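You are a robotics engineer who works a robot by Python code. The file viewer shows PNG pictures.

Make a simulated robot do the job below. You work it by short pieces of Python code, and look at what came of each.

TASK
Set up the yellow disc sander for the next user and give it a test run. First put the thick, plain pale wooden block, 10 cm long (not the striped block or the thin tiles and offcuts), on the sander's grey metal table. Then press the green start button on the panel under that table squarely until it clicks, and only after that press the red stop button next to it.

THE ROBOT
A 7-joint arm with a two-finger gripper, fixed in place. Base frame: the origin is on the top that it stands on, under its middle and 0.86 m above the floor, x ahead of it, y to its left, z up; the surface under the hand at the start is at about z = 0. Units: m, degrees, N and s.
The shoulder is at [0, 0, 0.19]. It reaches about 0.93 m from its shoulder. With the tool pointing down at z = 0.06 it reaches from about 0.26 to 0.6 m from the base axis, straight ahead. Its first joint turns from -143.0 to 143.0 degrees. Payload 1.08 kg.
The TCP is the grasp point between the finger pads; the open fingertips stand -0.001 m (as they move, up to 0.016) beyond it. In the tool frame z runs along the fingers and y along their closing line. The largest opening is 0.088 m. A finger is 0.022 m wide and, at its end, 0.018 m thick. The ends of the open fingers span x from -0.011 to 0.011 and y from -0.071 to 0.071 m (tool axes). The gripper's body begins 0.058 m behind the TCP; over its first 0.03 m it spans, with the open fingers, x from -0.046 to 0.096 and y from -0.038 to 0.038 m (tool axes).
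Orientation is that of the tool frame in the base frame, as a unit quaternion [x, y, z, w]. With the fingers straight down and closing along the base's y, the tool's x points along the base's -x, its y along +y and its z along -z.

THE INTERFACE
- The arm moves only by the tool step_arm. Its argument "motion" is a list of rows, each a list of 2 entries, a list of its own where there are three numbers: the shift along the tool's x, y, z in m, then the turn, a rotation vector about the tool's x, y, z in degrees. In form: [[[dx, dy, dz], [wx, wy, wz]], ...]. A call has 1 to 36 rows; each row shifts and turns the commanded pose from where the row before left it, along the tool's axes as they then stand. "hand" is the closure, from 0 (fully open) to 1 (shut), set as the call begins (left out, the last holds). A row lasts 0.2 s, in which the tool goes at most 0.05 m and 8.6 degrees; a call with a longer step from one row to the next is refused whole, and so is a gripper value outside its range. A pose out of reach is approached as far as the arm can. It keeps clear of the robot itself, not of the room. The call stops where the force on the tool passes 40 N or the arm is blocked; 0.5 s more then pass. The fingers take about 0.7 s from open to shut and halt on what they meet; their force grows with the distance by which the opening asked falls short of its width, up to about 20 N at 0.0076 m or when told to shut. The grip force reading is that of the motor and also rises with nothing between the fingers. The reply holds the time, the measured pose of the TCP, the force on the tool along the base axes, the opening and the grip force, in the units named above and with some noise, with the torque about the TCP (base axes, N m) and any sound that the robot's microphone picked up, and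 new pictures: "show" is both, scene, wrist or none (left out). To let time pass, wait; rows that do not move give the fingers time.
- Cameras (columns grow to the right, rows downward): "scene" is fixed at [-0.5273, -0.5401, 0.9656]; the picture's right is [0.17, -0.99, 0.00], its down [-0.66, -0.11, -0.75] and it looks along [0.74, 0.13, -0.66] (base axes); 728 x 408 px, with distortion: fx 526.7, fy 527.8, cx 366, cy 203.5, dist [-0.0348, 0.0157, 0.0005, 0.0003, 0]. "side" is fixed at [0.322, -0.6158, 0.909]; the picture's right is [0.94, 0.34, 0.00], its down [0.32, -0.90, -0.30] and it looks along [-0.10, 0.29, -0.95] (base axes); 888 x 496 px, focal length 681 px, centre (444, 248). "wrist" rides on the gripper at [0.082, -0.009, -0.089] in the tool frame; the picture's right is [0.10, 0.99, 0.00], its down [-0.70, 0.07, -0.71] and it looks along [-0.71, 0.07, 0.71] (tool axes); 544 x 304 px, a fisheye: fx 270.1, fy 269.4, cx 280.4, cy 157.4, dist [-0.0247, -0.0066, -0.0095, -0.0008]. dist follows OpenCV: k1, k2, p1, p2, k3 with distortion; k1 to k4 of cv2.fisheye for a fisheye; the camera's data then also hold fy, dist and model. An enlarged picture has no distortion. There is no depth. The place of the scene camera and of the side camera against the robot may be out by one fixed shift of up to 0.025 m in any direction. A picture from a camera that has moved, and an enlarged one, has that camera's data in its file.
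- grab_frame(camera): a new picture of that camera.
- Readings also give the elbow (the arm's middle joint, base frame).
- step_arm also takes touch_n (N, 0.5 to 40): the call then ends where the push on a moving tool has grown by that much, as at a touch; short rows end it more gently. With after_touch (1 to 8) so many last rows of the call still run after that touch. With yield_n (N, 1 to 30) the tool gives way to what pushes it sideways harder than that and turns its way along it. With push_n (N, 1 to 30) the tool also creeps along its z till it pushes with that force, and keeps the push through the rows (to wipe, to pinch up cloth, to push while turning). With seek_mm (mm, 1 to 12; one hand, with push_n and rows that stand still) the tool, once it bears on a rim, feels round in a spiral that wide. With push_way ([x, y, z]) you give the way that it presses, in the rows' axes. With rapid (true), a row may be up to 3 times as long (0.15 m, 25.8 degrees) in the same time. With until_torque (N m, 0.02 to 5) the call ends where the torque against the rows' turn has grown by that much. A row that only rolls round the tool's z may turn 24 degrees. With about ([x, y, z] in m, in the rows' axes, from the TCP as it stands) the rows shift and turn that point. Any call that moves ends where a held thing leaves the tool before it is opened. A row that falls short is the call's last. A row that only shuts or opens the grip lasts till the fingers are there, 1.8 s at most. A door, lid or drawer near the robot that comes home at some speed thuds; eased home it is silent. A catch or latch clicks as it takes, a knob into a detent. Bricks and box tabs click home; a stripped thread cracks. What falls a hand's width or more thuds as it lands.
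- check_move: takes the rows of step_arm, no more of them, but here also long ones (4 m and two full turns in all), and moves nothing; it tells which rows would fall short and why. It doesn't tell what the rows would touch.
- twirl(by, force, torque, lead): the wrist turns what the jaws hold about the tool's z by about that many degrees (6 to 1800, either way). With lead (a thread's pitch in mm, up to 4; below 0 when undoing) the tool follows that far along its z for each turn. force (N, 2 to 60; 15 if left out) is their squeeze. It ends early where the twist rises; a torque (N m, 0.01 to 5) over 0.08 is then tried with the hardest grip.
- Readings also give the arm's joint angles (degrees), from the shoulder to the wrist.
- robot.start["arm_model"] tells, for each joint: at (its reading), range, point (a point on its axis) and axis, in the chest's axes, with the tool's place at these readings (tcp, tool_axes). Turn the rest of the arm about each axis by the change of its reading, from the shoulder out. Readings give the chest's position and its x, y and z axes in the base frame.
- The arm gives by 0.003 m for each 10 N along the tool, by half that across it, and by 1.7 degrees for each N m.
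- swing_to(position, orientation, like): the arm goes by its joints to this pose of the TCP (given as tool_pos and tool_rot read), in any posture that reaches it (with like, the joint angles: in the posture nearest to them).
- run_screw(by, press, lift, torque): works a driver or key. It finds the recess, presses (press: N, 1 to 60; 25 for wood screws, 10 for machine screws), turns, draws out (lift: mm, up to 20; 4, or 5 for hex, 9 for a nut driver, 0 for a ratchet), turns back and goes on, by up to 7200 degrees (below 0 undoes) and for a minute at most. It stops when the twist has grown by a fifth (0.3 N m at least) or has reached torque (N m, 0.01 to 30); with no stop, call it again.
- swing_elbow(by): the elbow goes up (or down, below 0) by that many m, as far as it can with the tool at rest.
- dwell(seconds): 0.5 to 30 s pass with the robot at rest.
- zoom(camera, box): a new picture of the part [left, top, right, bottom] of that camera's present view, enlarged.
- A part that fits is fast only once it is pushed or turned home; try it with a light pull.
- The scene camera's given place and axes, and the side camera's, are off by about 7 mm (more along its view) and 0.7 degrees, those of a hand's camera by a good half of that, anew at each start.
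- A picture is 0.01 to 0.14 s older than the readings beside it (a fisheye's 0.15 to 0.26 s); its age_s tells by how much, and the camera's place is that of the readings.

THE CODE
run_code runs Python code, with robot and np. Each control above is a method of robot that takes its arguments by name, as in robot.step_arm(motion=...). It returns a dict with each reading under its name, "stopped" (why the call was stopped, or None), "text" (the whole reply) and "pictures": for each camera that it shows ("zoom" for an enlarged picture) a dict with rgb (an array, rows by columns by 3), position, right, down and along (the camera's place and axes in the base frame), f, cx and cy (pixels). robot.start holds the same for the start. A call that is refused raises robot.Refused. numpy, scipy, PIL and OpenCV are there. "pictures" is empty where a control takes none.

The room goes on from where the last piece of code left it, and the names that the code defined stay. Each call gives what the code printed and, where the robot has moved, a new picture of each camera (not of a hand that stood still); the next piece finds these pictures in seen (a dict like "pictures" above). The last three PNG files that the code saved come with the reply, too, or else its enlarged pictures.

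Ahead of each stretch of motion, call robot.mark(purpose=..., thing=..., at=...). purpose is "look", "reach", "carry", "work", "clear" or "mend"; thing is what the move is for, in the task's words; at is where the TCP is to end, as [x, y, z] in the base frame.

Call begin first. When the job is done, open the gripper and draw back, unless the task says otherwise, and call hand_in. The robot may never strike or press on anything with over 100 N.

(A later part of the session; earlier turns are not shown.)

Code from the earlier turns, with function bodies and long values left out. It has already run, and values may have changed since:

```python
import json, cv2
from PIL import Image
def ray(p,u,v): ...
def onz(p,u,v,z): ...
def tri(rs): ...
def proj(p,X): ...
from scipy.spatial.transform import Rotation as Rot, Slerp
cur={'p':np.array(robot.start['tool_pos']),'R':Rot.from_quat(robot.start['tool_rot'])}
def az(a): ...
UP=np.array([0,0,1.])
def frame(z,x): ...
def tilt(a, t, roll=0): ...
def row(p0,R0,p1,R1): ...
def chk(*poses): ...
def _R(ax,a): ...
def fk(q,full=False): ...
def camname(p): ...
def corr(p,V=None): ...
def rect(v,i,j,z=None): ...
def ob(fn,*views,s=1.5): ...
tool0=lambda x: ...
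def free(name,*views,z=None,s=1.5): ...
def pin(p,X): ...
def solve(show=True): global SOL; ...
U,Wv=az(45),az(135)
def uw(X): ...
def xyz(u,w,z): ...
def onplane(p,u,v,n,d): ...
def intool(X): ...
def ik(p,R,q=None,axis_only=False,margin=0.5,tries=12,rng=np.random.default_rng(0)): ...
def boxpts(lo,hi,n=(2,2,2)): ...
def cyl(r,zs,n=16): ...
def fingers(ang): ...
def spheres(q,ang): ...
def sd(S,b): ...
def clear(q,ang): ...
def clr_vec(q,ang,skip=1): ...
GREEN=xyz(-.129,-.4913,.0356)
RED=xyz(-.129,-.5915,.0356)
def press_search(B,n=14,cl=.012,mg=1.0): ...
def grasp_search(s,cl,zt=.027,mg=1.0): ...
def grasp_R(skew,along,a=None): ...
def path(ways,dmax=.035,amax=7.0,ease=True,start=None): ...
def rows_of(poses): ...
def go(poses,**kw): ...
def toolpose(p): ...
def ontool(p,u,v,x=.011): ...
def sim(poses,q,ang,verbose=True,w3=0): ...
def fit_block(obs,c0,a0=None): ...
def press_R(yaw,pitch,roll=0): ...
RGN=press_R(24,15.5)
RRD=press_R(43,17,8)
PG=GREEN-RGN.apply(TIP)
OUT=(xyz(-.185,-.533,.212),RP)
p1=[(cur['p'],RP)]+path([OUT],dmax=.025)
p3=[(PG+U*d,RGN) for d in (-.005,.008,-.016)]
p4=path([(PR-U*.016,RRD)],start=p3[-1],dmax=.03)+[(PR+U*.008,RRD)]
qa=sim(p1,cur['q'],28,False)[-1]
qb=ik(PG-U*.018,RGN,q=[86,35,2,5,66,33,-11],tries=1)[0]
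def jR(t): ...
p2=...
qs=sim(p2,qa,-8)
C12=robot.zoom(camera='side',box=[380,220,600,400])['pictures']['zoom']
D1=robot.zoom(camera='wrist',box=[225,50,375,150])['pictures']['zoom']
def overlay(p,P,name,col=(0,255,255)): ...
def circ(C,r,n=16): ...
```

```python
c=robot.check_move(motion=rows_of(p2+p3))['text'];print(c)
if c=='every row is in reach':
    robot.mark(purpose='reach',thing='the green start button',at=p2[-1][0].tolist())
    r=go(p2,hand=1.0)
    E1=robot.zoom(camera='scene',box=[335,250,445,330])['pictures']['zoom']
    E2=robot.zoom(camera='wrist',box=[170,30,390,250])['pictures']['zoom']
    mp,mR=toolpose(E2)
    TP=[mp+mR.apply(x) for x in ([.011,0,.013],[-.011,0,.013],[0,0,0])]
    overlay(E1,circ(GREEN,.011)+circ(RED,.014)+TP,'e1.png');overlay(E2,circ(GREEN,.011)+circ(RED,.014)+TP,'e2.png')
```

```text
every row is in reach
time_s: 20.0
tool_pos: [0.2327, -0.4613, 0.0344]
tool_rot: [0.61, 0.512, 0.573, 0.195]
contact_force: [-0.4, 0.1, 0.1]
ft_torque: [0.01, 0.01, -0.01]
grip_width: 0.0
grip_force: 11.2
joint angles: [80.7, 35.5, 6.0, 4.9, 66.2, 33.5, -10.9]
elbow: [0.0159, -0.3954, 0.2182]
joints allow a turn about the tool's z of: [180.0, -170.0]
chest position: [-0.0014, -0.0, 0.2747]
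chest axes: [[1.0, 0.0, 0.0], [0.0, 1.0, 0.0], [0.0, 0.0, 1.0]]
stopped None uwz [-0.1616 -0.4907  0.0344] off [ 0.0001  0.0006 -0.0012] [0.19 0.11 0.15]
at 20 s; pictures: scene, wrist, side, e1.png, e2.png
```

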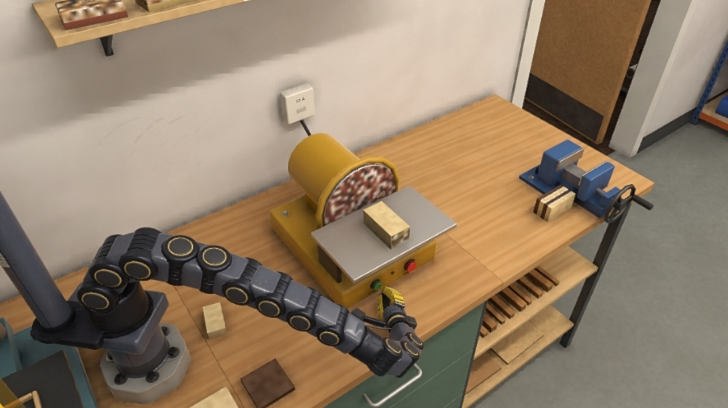

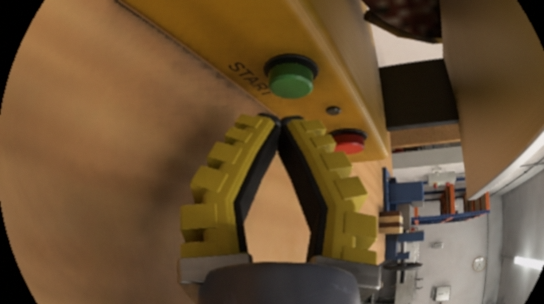

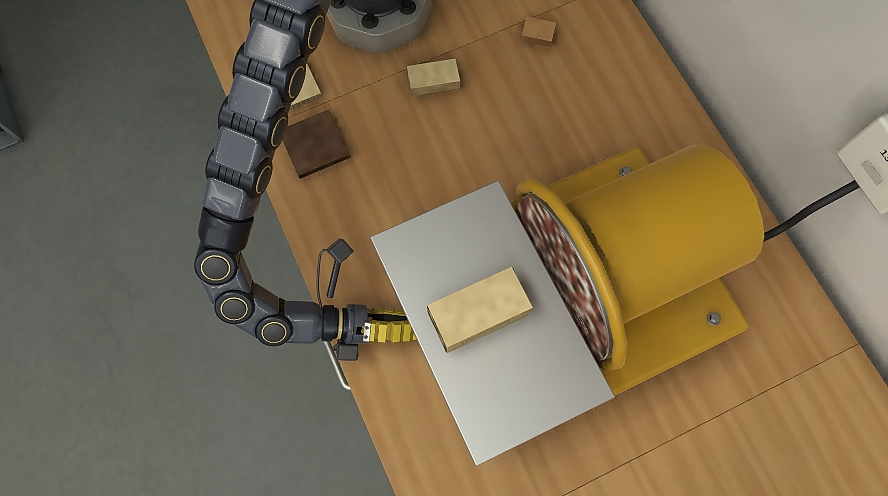

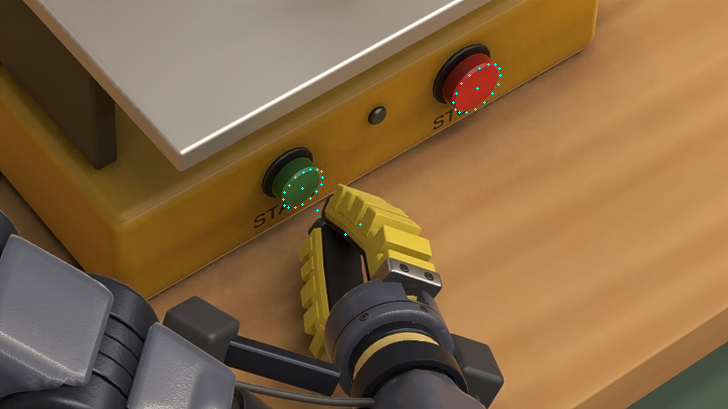

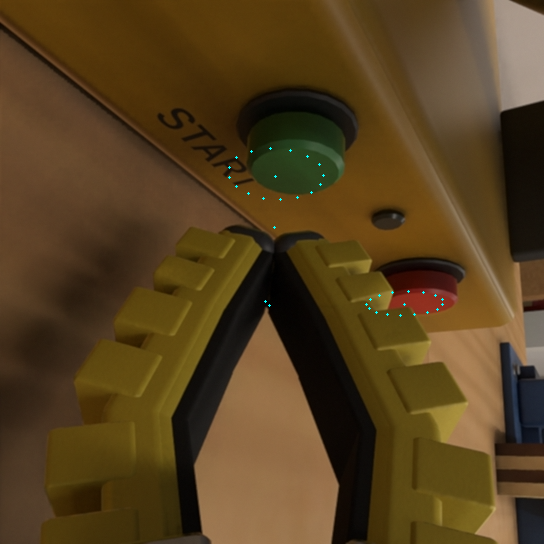

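```python
E3=robot.zoom(camera='scene',box=[355,268,415,308])['pictures']['zoom']
E4=robot.zoom(camera='wrist',box=[225,35,375,185])['pictures']['zoom']
mp,mR=toolpose(E4);print(uw(mp),np.degrees((mR*RGN.inv()).as_rotvec()),E3['f'],E4['f'])
TP=[mp+mR.apply(x) for x in ([.011,0,.010],[-.011,0,.010],[.006,.0273,-.0723],[-.006,.0273,-.0723])]
overlay(E3,circ(GREEN,.011)+TP,'e3.png');overlay(E4,circ(GREEN,.011)+circ(RED,.014)+TP,'e4.png')
print([pin(corr(E3),x) for x in [GREEN]+TP],[pin(corr(E4),x) for x in [GREEN,RED]+TP[:2]])
```

```text
[-0.1607 -0.491   0.0358] [ 0.2475  0.1554 -0.0237] 5377.1 869.5
[array([292.2416, 192.2708]), array([324.7734, 243.3226]), array([410.2231, 272.0303]), array([497.5756, 374.7928]), array([547.0095, 391.1147])] [array([200.1746, 229.4619]), array([396.0514, 425.1637]), array([198.5726, 321.0525]), array([183.7243, 433.3684])]
at 20 s; pictures: e3.png, e4.png
```

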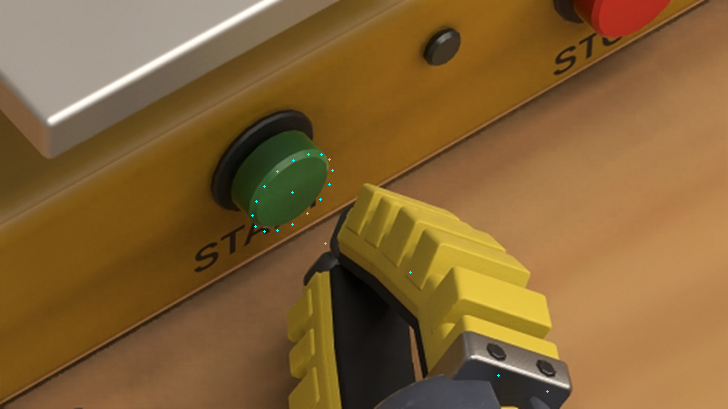

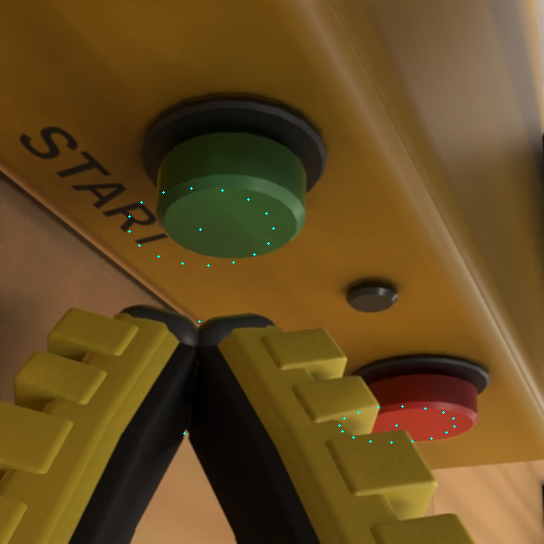

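```python
c3,c4=corr(E3),corr(E4)
tipX,e=tri([ray(c3,331,254),ray(c4,199,330)]);print('tip',uw(tipX),e,'in tool',mR.inv().apply(tipX-mp),ontool(E4,199,330),ontool(E4,160,308,.007),ontool(E4,235,316,.007),ontool(E4,70,309),ontool(E4,326,329))
gX,e=tri([ray(c3,291,194),ray(c4,230,223)]);print('green',uw(gX),e)
rX,e=tri([ray(corr(E1),477,89),ray(c4,419,423)]);print('red',uw(rX),e)
for nm,B,uv in (('g',GREEN,(230,223)),('r',RED,(419,423))):
    o,d=ray(c4,*uv);X=o+d*((B-o)@d);print(nm,uw(X),uw(X-B))
print(uw(mR.as_matrix().T))
```

```text
tip [-0.1492 -0.4862  0.039 ] [0.0007510988928914522, 0.0007510988928914457] in tool [ 0.0105 -0.0002  0.0074] [0.011  0.0001 0.008 ] [ 0.007  -0.0053  0.0179] [0.007  0.006  0.0174] [ 0.011  -0.018   0.0103] [0.011  0.0182 0.0107]
green [-0.1331 -0.487   0.0429] [0.0008421260955112711, 0.000842126095511236]
red [-0.1317 -0.5877  0.0418] [0.0013762584119304457, 0.0013762584119303852]
g [-0.1281 -0.4929  0.0398] [ 0.0009 -0.0016  0.0042]
r [-0.1287 -0.5928  0.041 ] [ 0.0003 -0.0013  0.0054]
[[ 0.4741  0.7247  0.5001]
 [-0.0012 -0.5674  0.8234]
 [ 0.8805 -0.391  -0.2682]]
at 20 s; pictures: none, as the robot has not moved
```

```python
TIP=np.array([.009,0,.014])
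GREEN2=xyz(-.130,-.4905,.0408);RED2=xyz(-.1295,-.591,.0408)
PG=GREEN2-RGN.apply(TIP);PR=RED2-RRD.apply(TIP);print(uw(PG),uw(cur['p']))
pp=[(PG+U*d,RGN) for d in (-.010,-.005,-.001,.001,.003,.005,.007,.009,.011)]
c=robot.check_move(motion=rows_of(pp))['text'];print(c)
if c=='every row is in reach':
    robot.mark(purpose='work',thing='the green start button',at=(PG+U*.005).tolist())
    r=go(pp,touch_n=9.0)
    F1=robot.zoom(camera='scene',box=[300,150,470,320])['pictures']['zoom']
    F2=robot.zoom(camera='wrist',box=[215,50,385,220])['pictures']['zoom']
    Image.fromarray(F1['rgb']).save('f1.png');Image.fromarray(F2['rgb']).save('f2.png')
```

```text
[-0.1466 -0.4916  0.0401] [-0.1618 -0.4913  0.0356]
every row is in reach
time_s: 22.4
tool_pos: [0.2459, -0.4495, 0.0395]
tool_rot: [0.61, 0.512, 0.572, 0.196]
contact_force: [-1.9, -1.6, -0.2]
ft_torque: [-0.01, -0.01, 0.01]
grip_width: 0.0
grip_force: 13.5
joint angles: [79.7, 33.9, 5.7, 7.5, 65.4, 32.2, -15.4]
elbow: [0.0256, -0.3953, 0.2366]
joints allow a turn about the tool's z of: [180.0, -170.0]
chest position: [-0.0014, -0.0, 0.2747]
chest axes: [[1.0, 0.0, 0.0], [0.0, 1.0, 0.0], [0.0, 0.0, 1.0]]
heard: click
stopped in row 9: the force on the tool changed by as much as was asked; the commanded pose now lies on the row's line, as far along as the tool got
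stopped stopped in row 9: the force on the tool changed by as much as was asked; the commanded pose now lies on the row's line, as far along as the tool got uwz [-0.144  -0.4917  0.0395] off [-0.0084 -0.0002 -0.0006] [0.06 0.12 0.07]
at 24 s; pictures: scene, wrist, side, f1.png, f2.png
```

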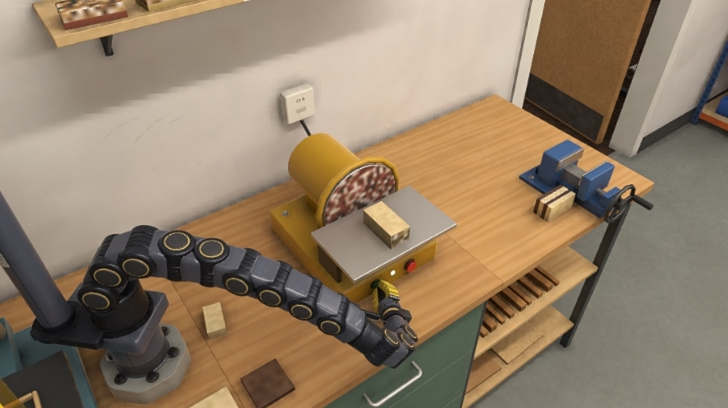

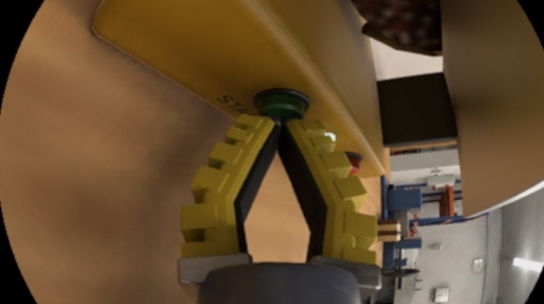

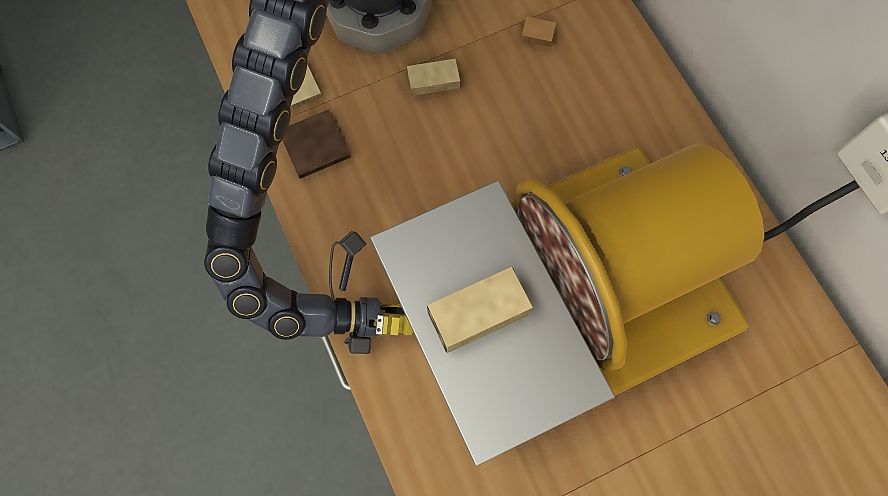

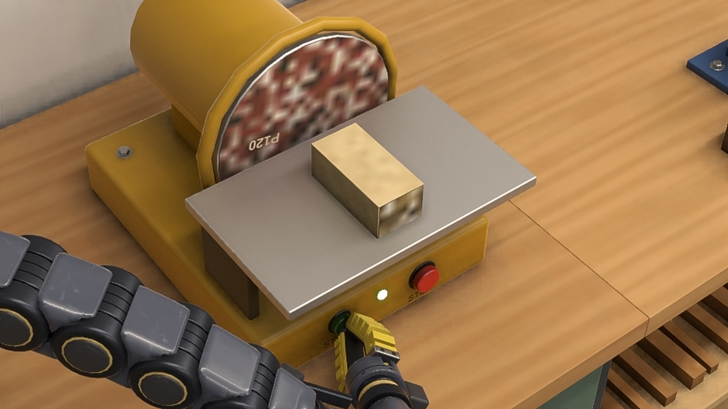

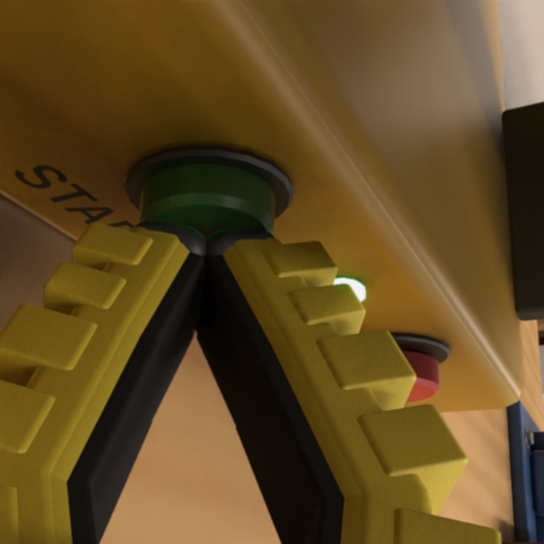

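```python
cur['p']=PG+U*(uw(np.array(r['tool_pos']))[0]-uw(PG)[0]);cur['R']=RGN
RRD=press_R(42,16.5,6);PR=RED2-RRD.apply(TIP)
pm=path([(PG-U*.011,RGN),((PG+PR)/2-U*.017,Slerp([0,1],Rot.concatenate([RGN,RRD]))(.55)),(PR-U*.014,RRD)],dmax=.02)
pr=[(PR+U*d,RRD) for d in (-.008,-.004,-.001,.001,.003,.005,.007,.009,.011)]
qs=sim(pm+pr[-2:],cur['q'],-9)
c=robot.check_move(motion=rows_of(pm+pr))['text'];print(c)
if c=='every row is in reach' and min(clr_vec(q,0,1).min() for q in qs)>.01:
    robot.mark(purpose='reach',thing='the red stop button',at=pm[-1][0].tolist())
    r=go(pm)
    F3=robot.zoom(camera='scene',box=[355,240,465,320])['pictures']['zoom']
    F4=robot.zoom(camera='wrist',box=[225,35,375,185])['pictures']['zoom']
    overlay(F3,circ(RED,.014),'f3.png');overlay(F4,circ(RED2,.014),'f4.png')
```

```text
[-0.151 -0.492  0.04 ] [ 80.  34.   6.   7.  66.  33. -14.] err 0.0 fing:0.013be body:0.018be cam:0.033ta arm:0.045be
[-0.16  -0.497  0.04 ] [ 80.  35.   6.   6.  67.  33. -12.] err 0.0 fing:0.013be body:0.018be cam:0.035ta arm:0.046be
[-0.162 -0.515  0.04 ] [ 80.  35.   6.   6.  69.  32. -12.] err 0.0 fing:0.013be body:0.018be cam:0.031ta arm:0.047be
[-0.163 -0.532  0.041] [ 80.  35.   5.   5.  72.  30. -11.] err 0.0 fing:0.013be body:0.019be cam:0.029ta arm:0.048be
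[-0.163 -0.55   0.041] [ 79.  35.   4.   6.  75.  29. -12.] err 0.0 fing:0.013be body:0.019be cam:0.028ta arm:0.048be
[-0.162 -0.567  0.041] [ 79.  35.   4.   5.  77.  28. -11.] err 0.0 fing:0.013be body:0.019be cam:0.028ta arm:0.049be
[-0.161 -0.581  0.041] [ 79.  36.   3.   4.  79.  27. -10.] err 0.0 fing:0.013be body:0.019be cam:0.028ta arm:0.049be
[-0.16  -0.587  0.041] [ 79.  36.   3.   4.  79.  26. -10.] err 0.0 fing:0.013be body:0.020be cam:0.029ta arm:0.049be
[-0.137 -0.587  0.041] [ 78.  34.   2.   7.  81.  25. -16.] err 0.0 fing:0.002ba body:0.020be cam:0.020ba arm:0.049be
[-0.135 -0.587  0.041] [ 78.  34.   2.   7.  82.  25. -16.] err 0.0 fing:-0.001ba body:0.020be cam:0.019ba arm:0.049be
every row is in reach
time_s: 28.3
tool_pos: [0.305, -0.5275, 0.0403]
tool_rot: [0.658, 0.457, 0.511, 0.312]
contact_force: [0.2, 0.3, 0.7]
ft_torque: [0.03, 0.02, -0.01]
grip_width: 0.0
grip_force: 11.7
joint angles: [77.4, 35.9, 3.5, 4.3, 79.5, 26.6, -9.5]
elbow: [0.054, -0.3921, 0.2137]
joints allow a turn about the tool's z of: [180.0, -160.0]
chest position: [-0.0014, -0.0, 0.2747]
chest axes: [[1.0, 0.0, 0.0], [0.0, 1.0, 0.0], [0.0, 0.0, 1.0]]
stopped None uwz [-0.1573 -0.5887  0.0403] off [ 0.0024 -0.0012 -0.001 ] [ 0.29 -0.03  0.29]
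at 30 s; pictures: scene, wrist, side, f3.png, f4.png
```

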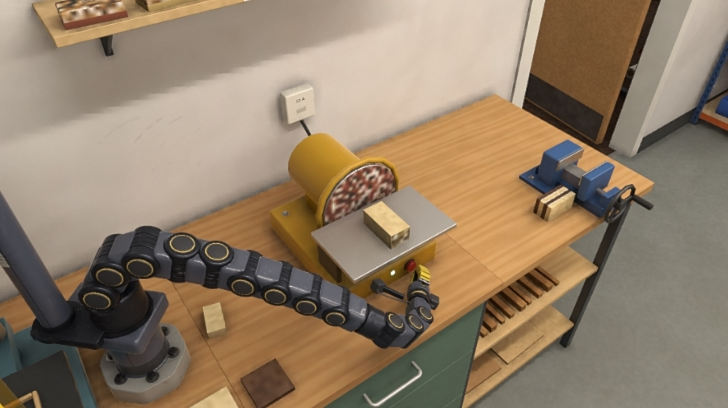

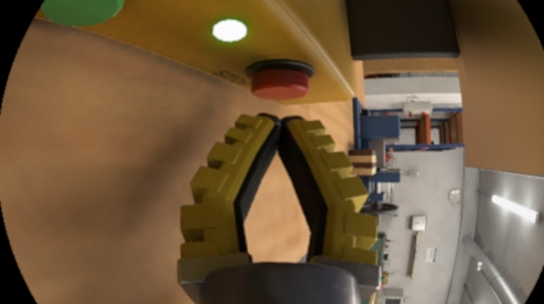

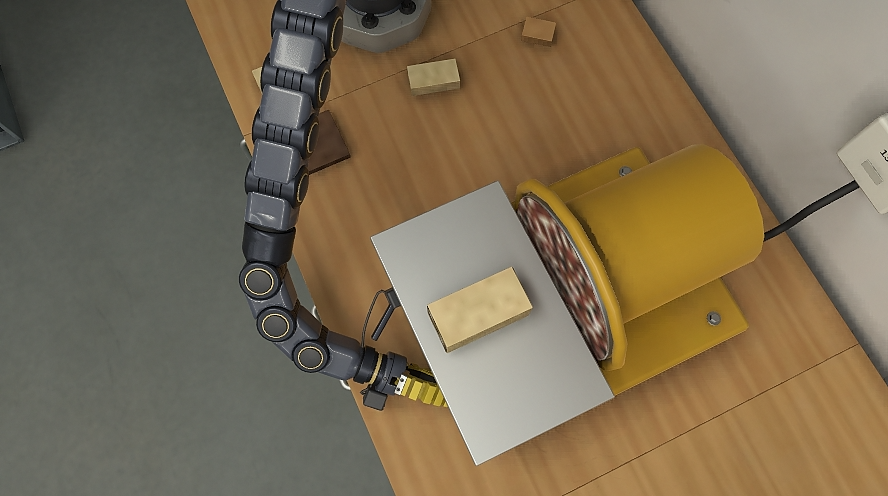

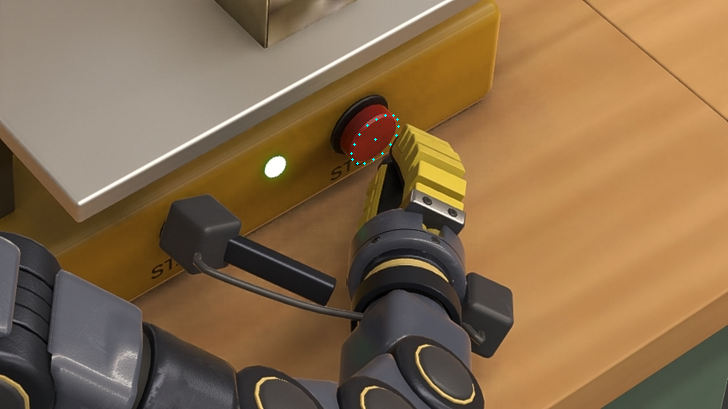

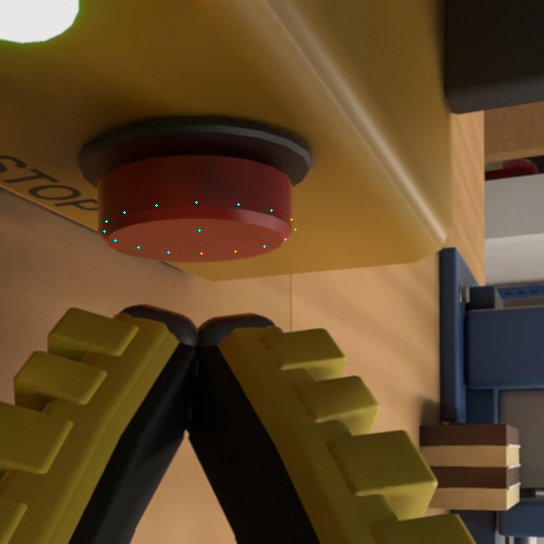

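```python
robot.mark(purpose='work',thing='the red stop button',at=(PR+U*.005).tolist())
r=go(pr,touch_n=9.0)
F5=robot.zoom(camera='scene',box=[300,150,470,320])['pictures']['zoom']
F6=robot.zoom(camera='wrist',box=[195,30,385,220])['pictures']['zoom']
Image.fromarray(F5['rgb']).save('f5.png');Image.fromarray(F6['rgb']).save('f6.png')
```

```text
time_s: 32.9
tool_pos: [0.3127, -0.5158, 0.0406]
tool_rot: [0.661, 0.454, 0.508, 0.315]
contact_force: [-1.6, -0.8, 0.4]
ft_torque: [0.0, 0.01, 0.01]
grip_width: 0.0
grip_force: 11.4
joint angles: [76.9, 34.5, 3.1, 6.8, 81.0, 25.6, -15.0]
elbow: [0.065, -0.3924, 0.2269]
joints allow a turn about the tool's z of: [180.0, -160.0]
chest position: [-0.0014, -0.0, 0.2747]
chest axes: [[1.0, 0.0, 0.0], [0.0, 1.0, 0.0], [0.0, 0.0, 1.0]]
heard: click
stopped in row 9: the force on the tool changed by as much as was asked; the commanded pose now lies on the row's line, as far along as the tool got
stopped stopped in row 9: the force on the tool changed by as much as was asked; the commanded pose now lies on the row's line, as far along as the tool got uwz [-0.1436 -0.5858  0.0406] off [-0.0089  0.0016 -0.0007] [ 0.19  0.11 -0.38]
at 34 s; pictures: scene, wrist, side, f5.png, f6.png
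```

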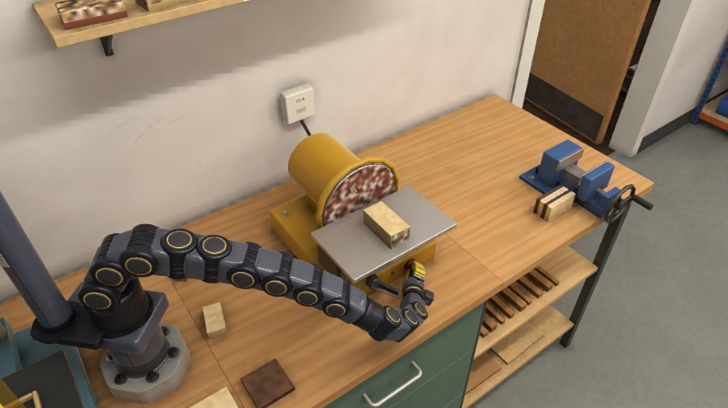

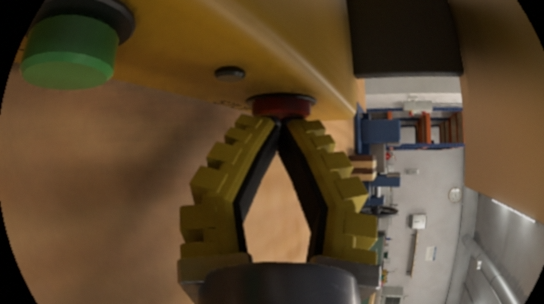

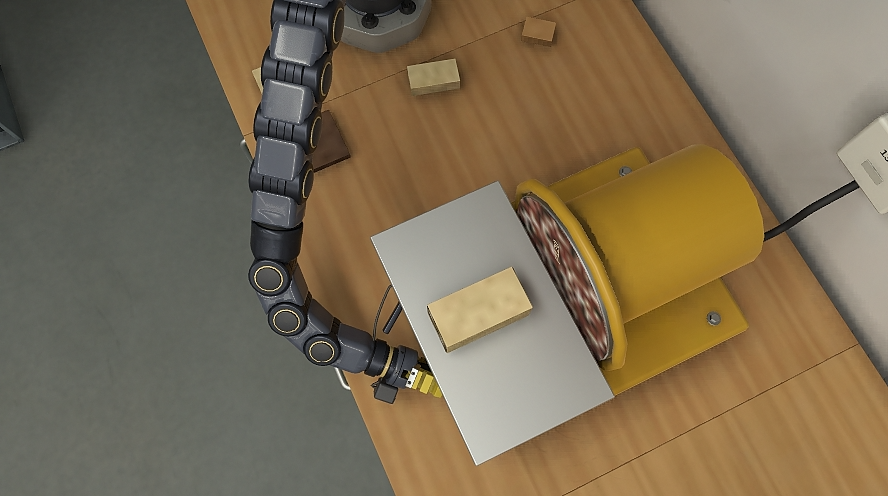

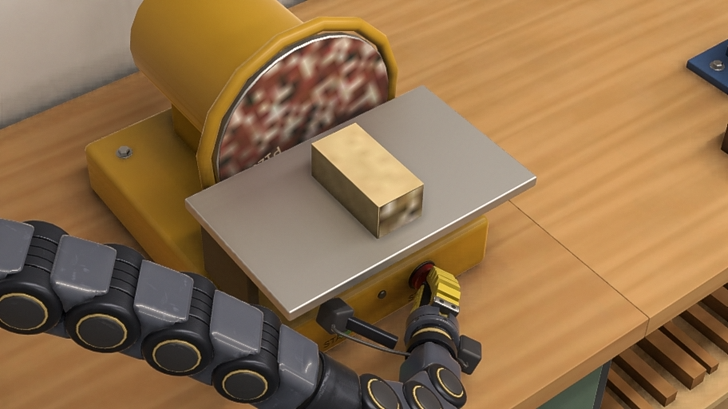

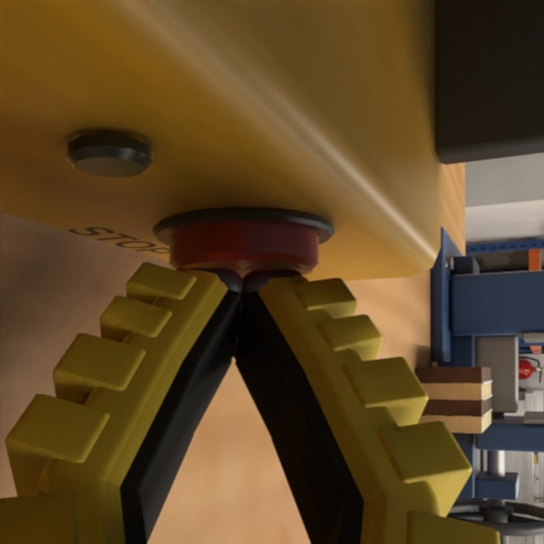

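```python
cur['p']=PR+U*(uw(np.array(r['tool_pos']))[0]-uw(PR)[0]);cur['R']=RRD
END=xyz(-.275,-.47,.21)
pe=path([(PR-U*.013,RRD),(xyz(-.205,-.55,.06),RRD),(xyz(-.24,-.515,.105),RRD),(END,RRD)],dmax=.026)
qs=sim(pe,cur['q'],-9)
op=[clear(q,42)['fing'][0] for q in qs];print(op)
k=next(i for i in range(len(op)) if min(op[i:])>.025)+1;print(k)
c=robot.check_move(motion=rows_of(pe))['text'];print(c)
if c=='every row is in reach' and min(clr_vec(q,0,1).min() for q in qs)>.012:
    robot.mark(purpose='clear',thing='the red stop button',at=END.tolist())
    r=go(pe[:k])
    if not r['stopped']: r=go(pe[k:],hand=0.0)
    H1=robot.zoom(camera='scene',box=[300,150,470,320])['pictures']['zoom']
    Image.fromarray(H1['rgb']).save('h1.png')
```

```text
[-0.154 -0.587  0.041] [ 77.  35.   3.   5.  80.  26. -11.] err 0.0 fing:0.013be body:0.020be cam:0.029ta arm:0.049be
[-0.172 -0.583  0.043] [78. 36.  4.  3. 79. 27. -8.] err 0.0 fing:0.015be body:0.021be cam:0.028ta arm:0.051be
[-0.19  -0.566  0.051] [ 78.  35.   6.   5.  78.  28. -11.] err 0.0 fing:0.023be body:0.029be cam:0.029ta arm:0.059be
[-0.206 -0.549  0.061] [ 79.  34.   7.   6.  76.  29. -13.] err 0.0 fing:0.033be body:0.039be cam:0.033ta arm:0.073be
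[-0.222 -0.534  0.076] [ 79.  33.   8.   7.  73.  30. -14.] err 0.0 fing:0.048be body:0.054be cam:0.041ta arm:0.092be
[-0.234 -0.521  0.095] [ 80.  32.   9.   8.  71.  30. -15.] err 0.0 fing:0.060ta body:0.074be cam:0.051ta arm:0.114be
[-0.245 -0.509  0.115] [ 81.  30.  10.   9.  68.  31. -15.] err 0.0 fing:0.062ta body:0.097be cam:0.064ta arm:0.137be
[-0.255 -0.498  0.136] [ 82.  29.  11.  10.  66.  31. -15.] err 0.0 fing:0.069ta body:0.107ta cam:0.080ta arm:0.150ta
[-0.263 -0.488  0.159] [ 83.  28.  11.  10.  64.  31. -14.] err 0.0 fing:0.076ta body:0.117ta cam:0.098ta arm:0.162ta
[-0.27  -0.479  0.182] [ 84.  26.  12.  11.  62.  32. -13.] err 0.0 fing:0.082ta body:0.129ta cam:0.118ta arm:0.174ta
[-0.273 -0.473  0.2  ] [ 85.  25.  12.  11.  60.  32. -12.] err 0.0 fing:0.089ta body:0.139ta cam:0.133ta arm:0.184ta
[-0.275 -0.47   0.21 ] [ 85.  25.  12.  11.  60.  32. -11.] err 0.0 fing:0.093ta body:0.143ta cam:0.142ta arm:0.189ta
[-0.0223, -0.0205, -0.0129, -0.0026, 0.0125, 0.031, 0.0514, 0.0727, 0.0925, 0.0921, 0.0947, 0.0963]
6
every row is in reach
time_s: 35.7
tool_pos: [0.2028, -0.5332, 0.093]
tool_rot: [0.66, 0.458, 0.508, 0.312]
contact_force: [0.2, -0.3, -0.9]
ft_torque: [-0.04, 0.0, 0.0]
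grip_width: 0.0
grip_force: 11.9
joint angles: [78.5, 31.7, 10.6, 7.7, 70.6, 30.4, -14.4]
elbow: [-0.0059, -0.3971, 0.2757]
joints allow a turn about the tool's z of: [180.0, -170.0]
chest position: [-0.0014, -0.0, 0.2747]
chest axes: [[1.0, 0.0, 0.0], [0.0, 1.0, 0.0], [0.0, 0.0, 1.0]]
stopped None uwz [-0.2336 -0.5204  0.093 ] off [ 0.0007  0.0008 -0.0017] [0.15 0.35 0.15]
time_s: 37.3
tool_pos: [0.1384, -0.526, 0.2098]
tool_rot: [0.66, 0.458, 0.507, 0.313]
contact_force: [0.7, -1.4, -0.1]
ft_torque: [0.01, 0.0, 0.0]
grip_width: 0.088
grip_force: 0.1
joint angles: [84.5, 24.9, 12.5, 11.2, 58.9, 32.1, -11.0]
elbow: [-0.0619, -0.3814, 0.3805]
joints allow a turn about the tool's z of: [180.0, -170.0]
chest position: [-0.0014, -0.0, 0.2747]
chest axes: [[1.0, 0.0, 0.0], [0.0, 1.0, 0.0], [0.0, 0.0, 1.0]]
stopped None uwz [-0.2741 -0.4698  0.2098] off [ 0.0009  0.0002 -0.0002] [0.02 0.37 0.06]
at 37 s; pictures: scene, wrist, side, h1.png
```

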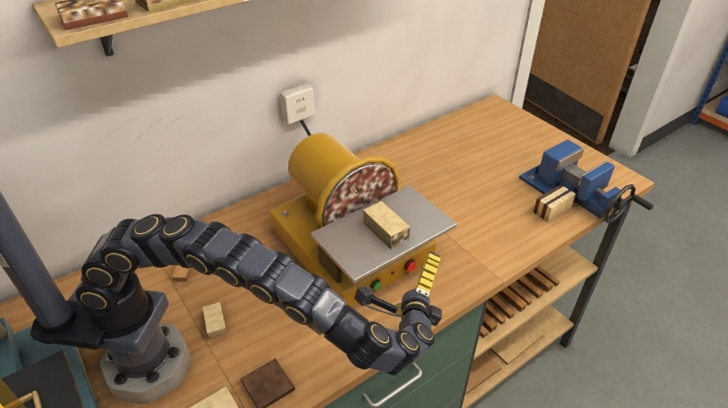

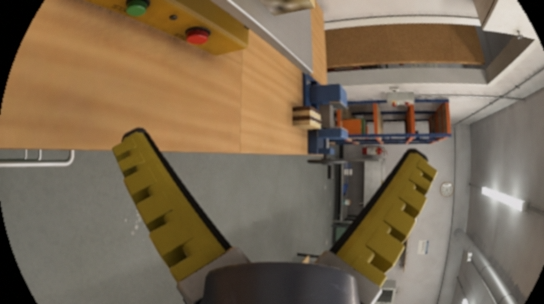

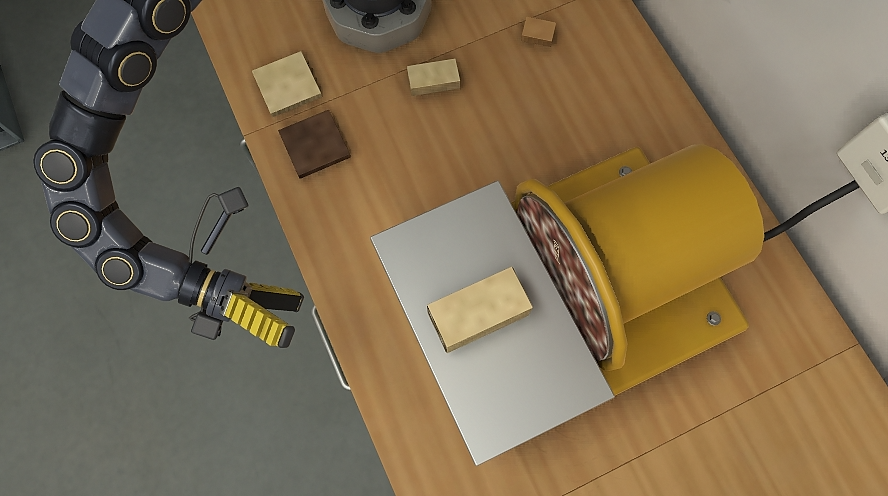

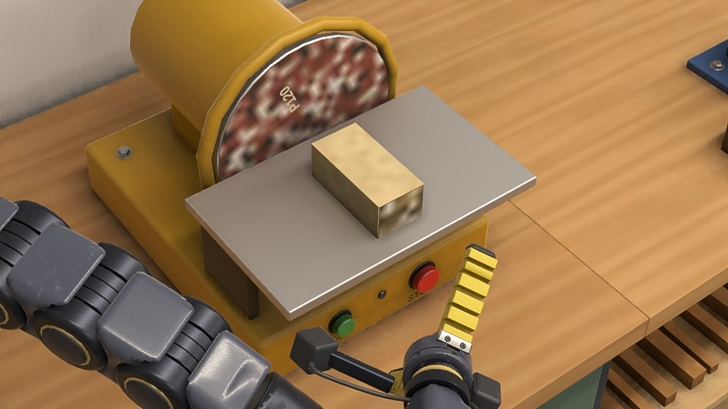

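Request:
hand_in()

```text
Handed in.
```

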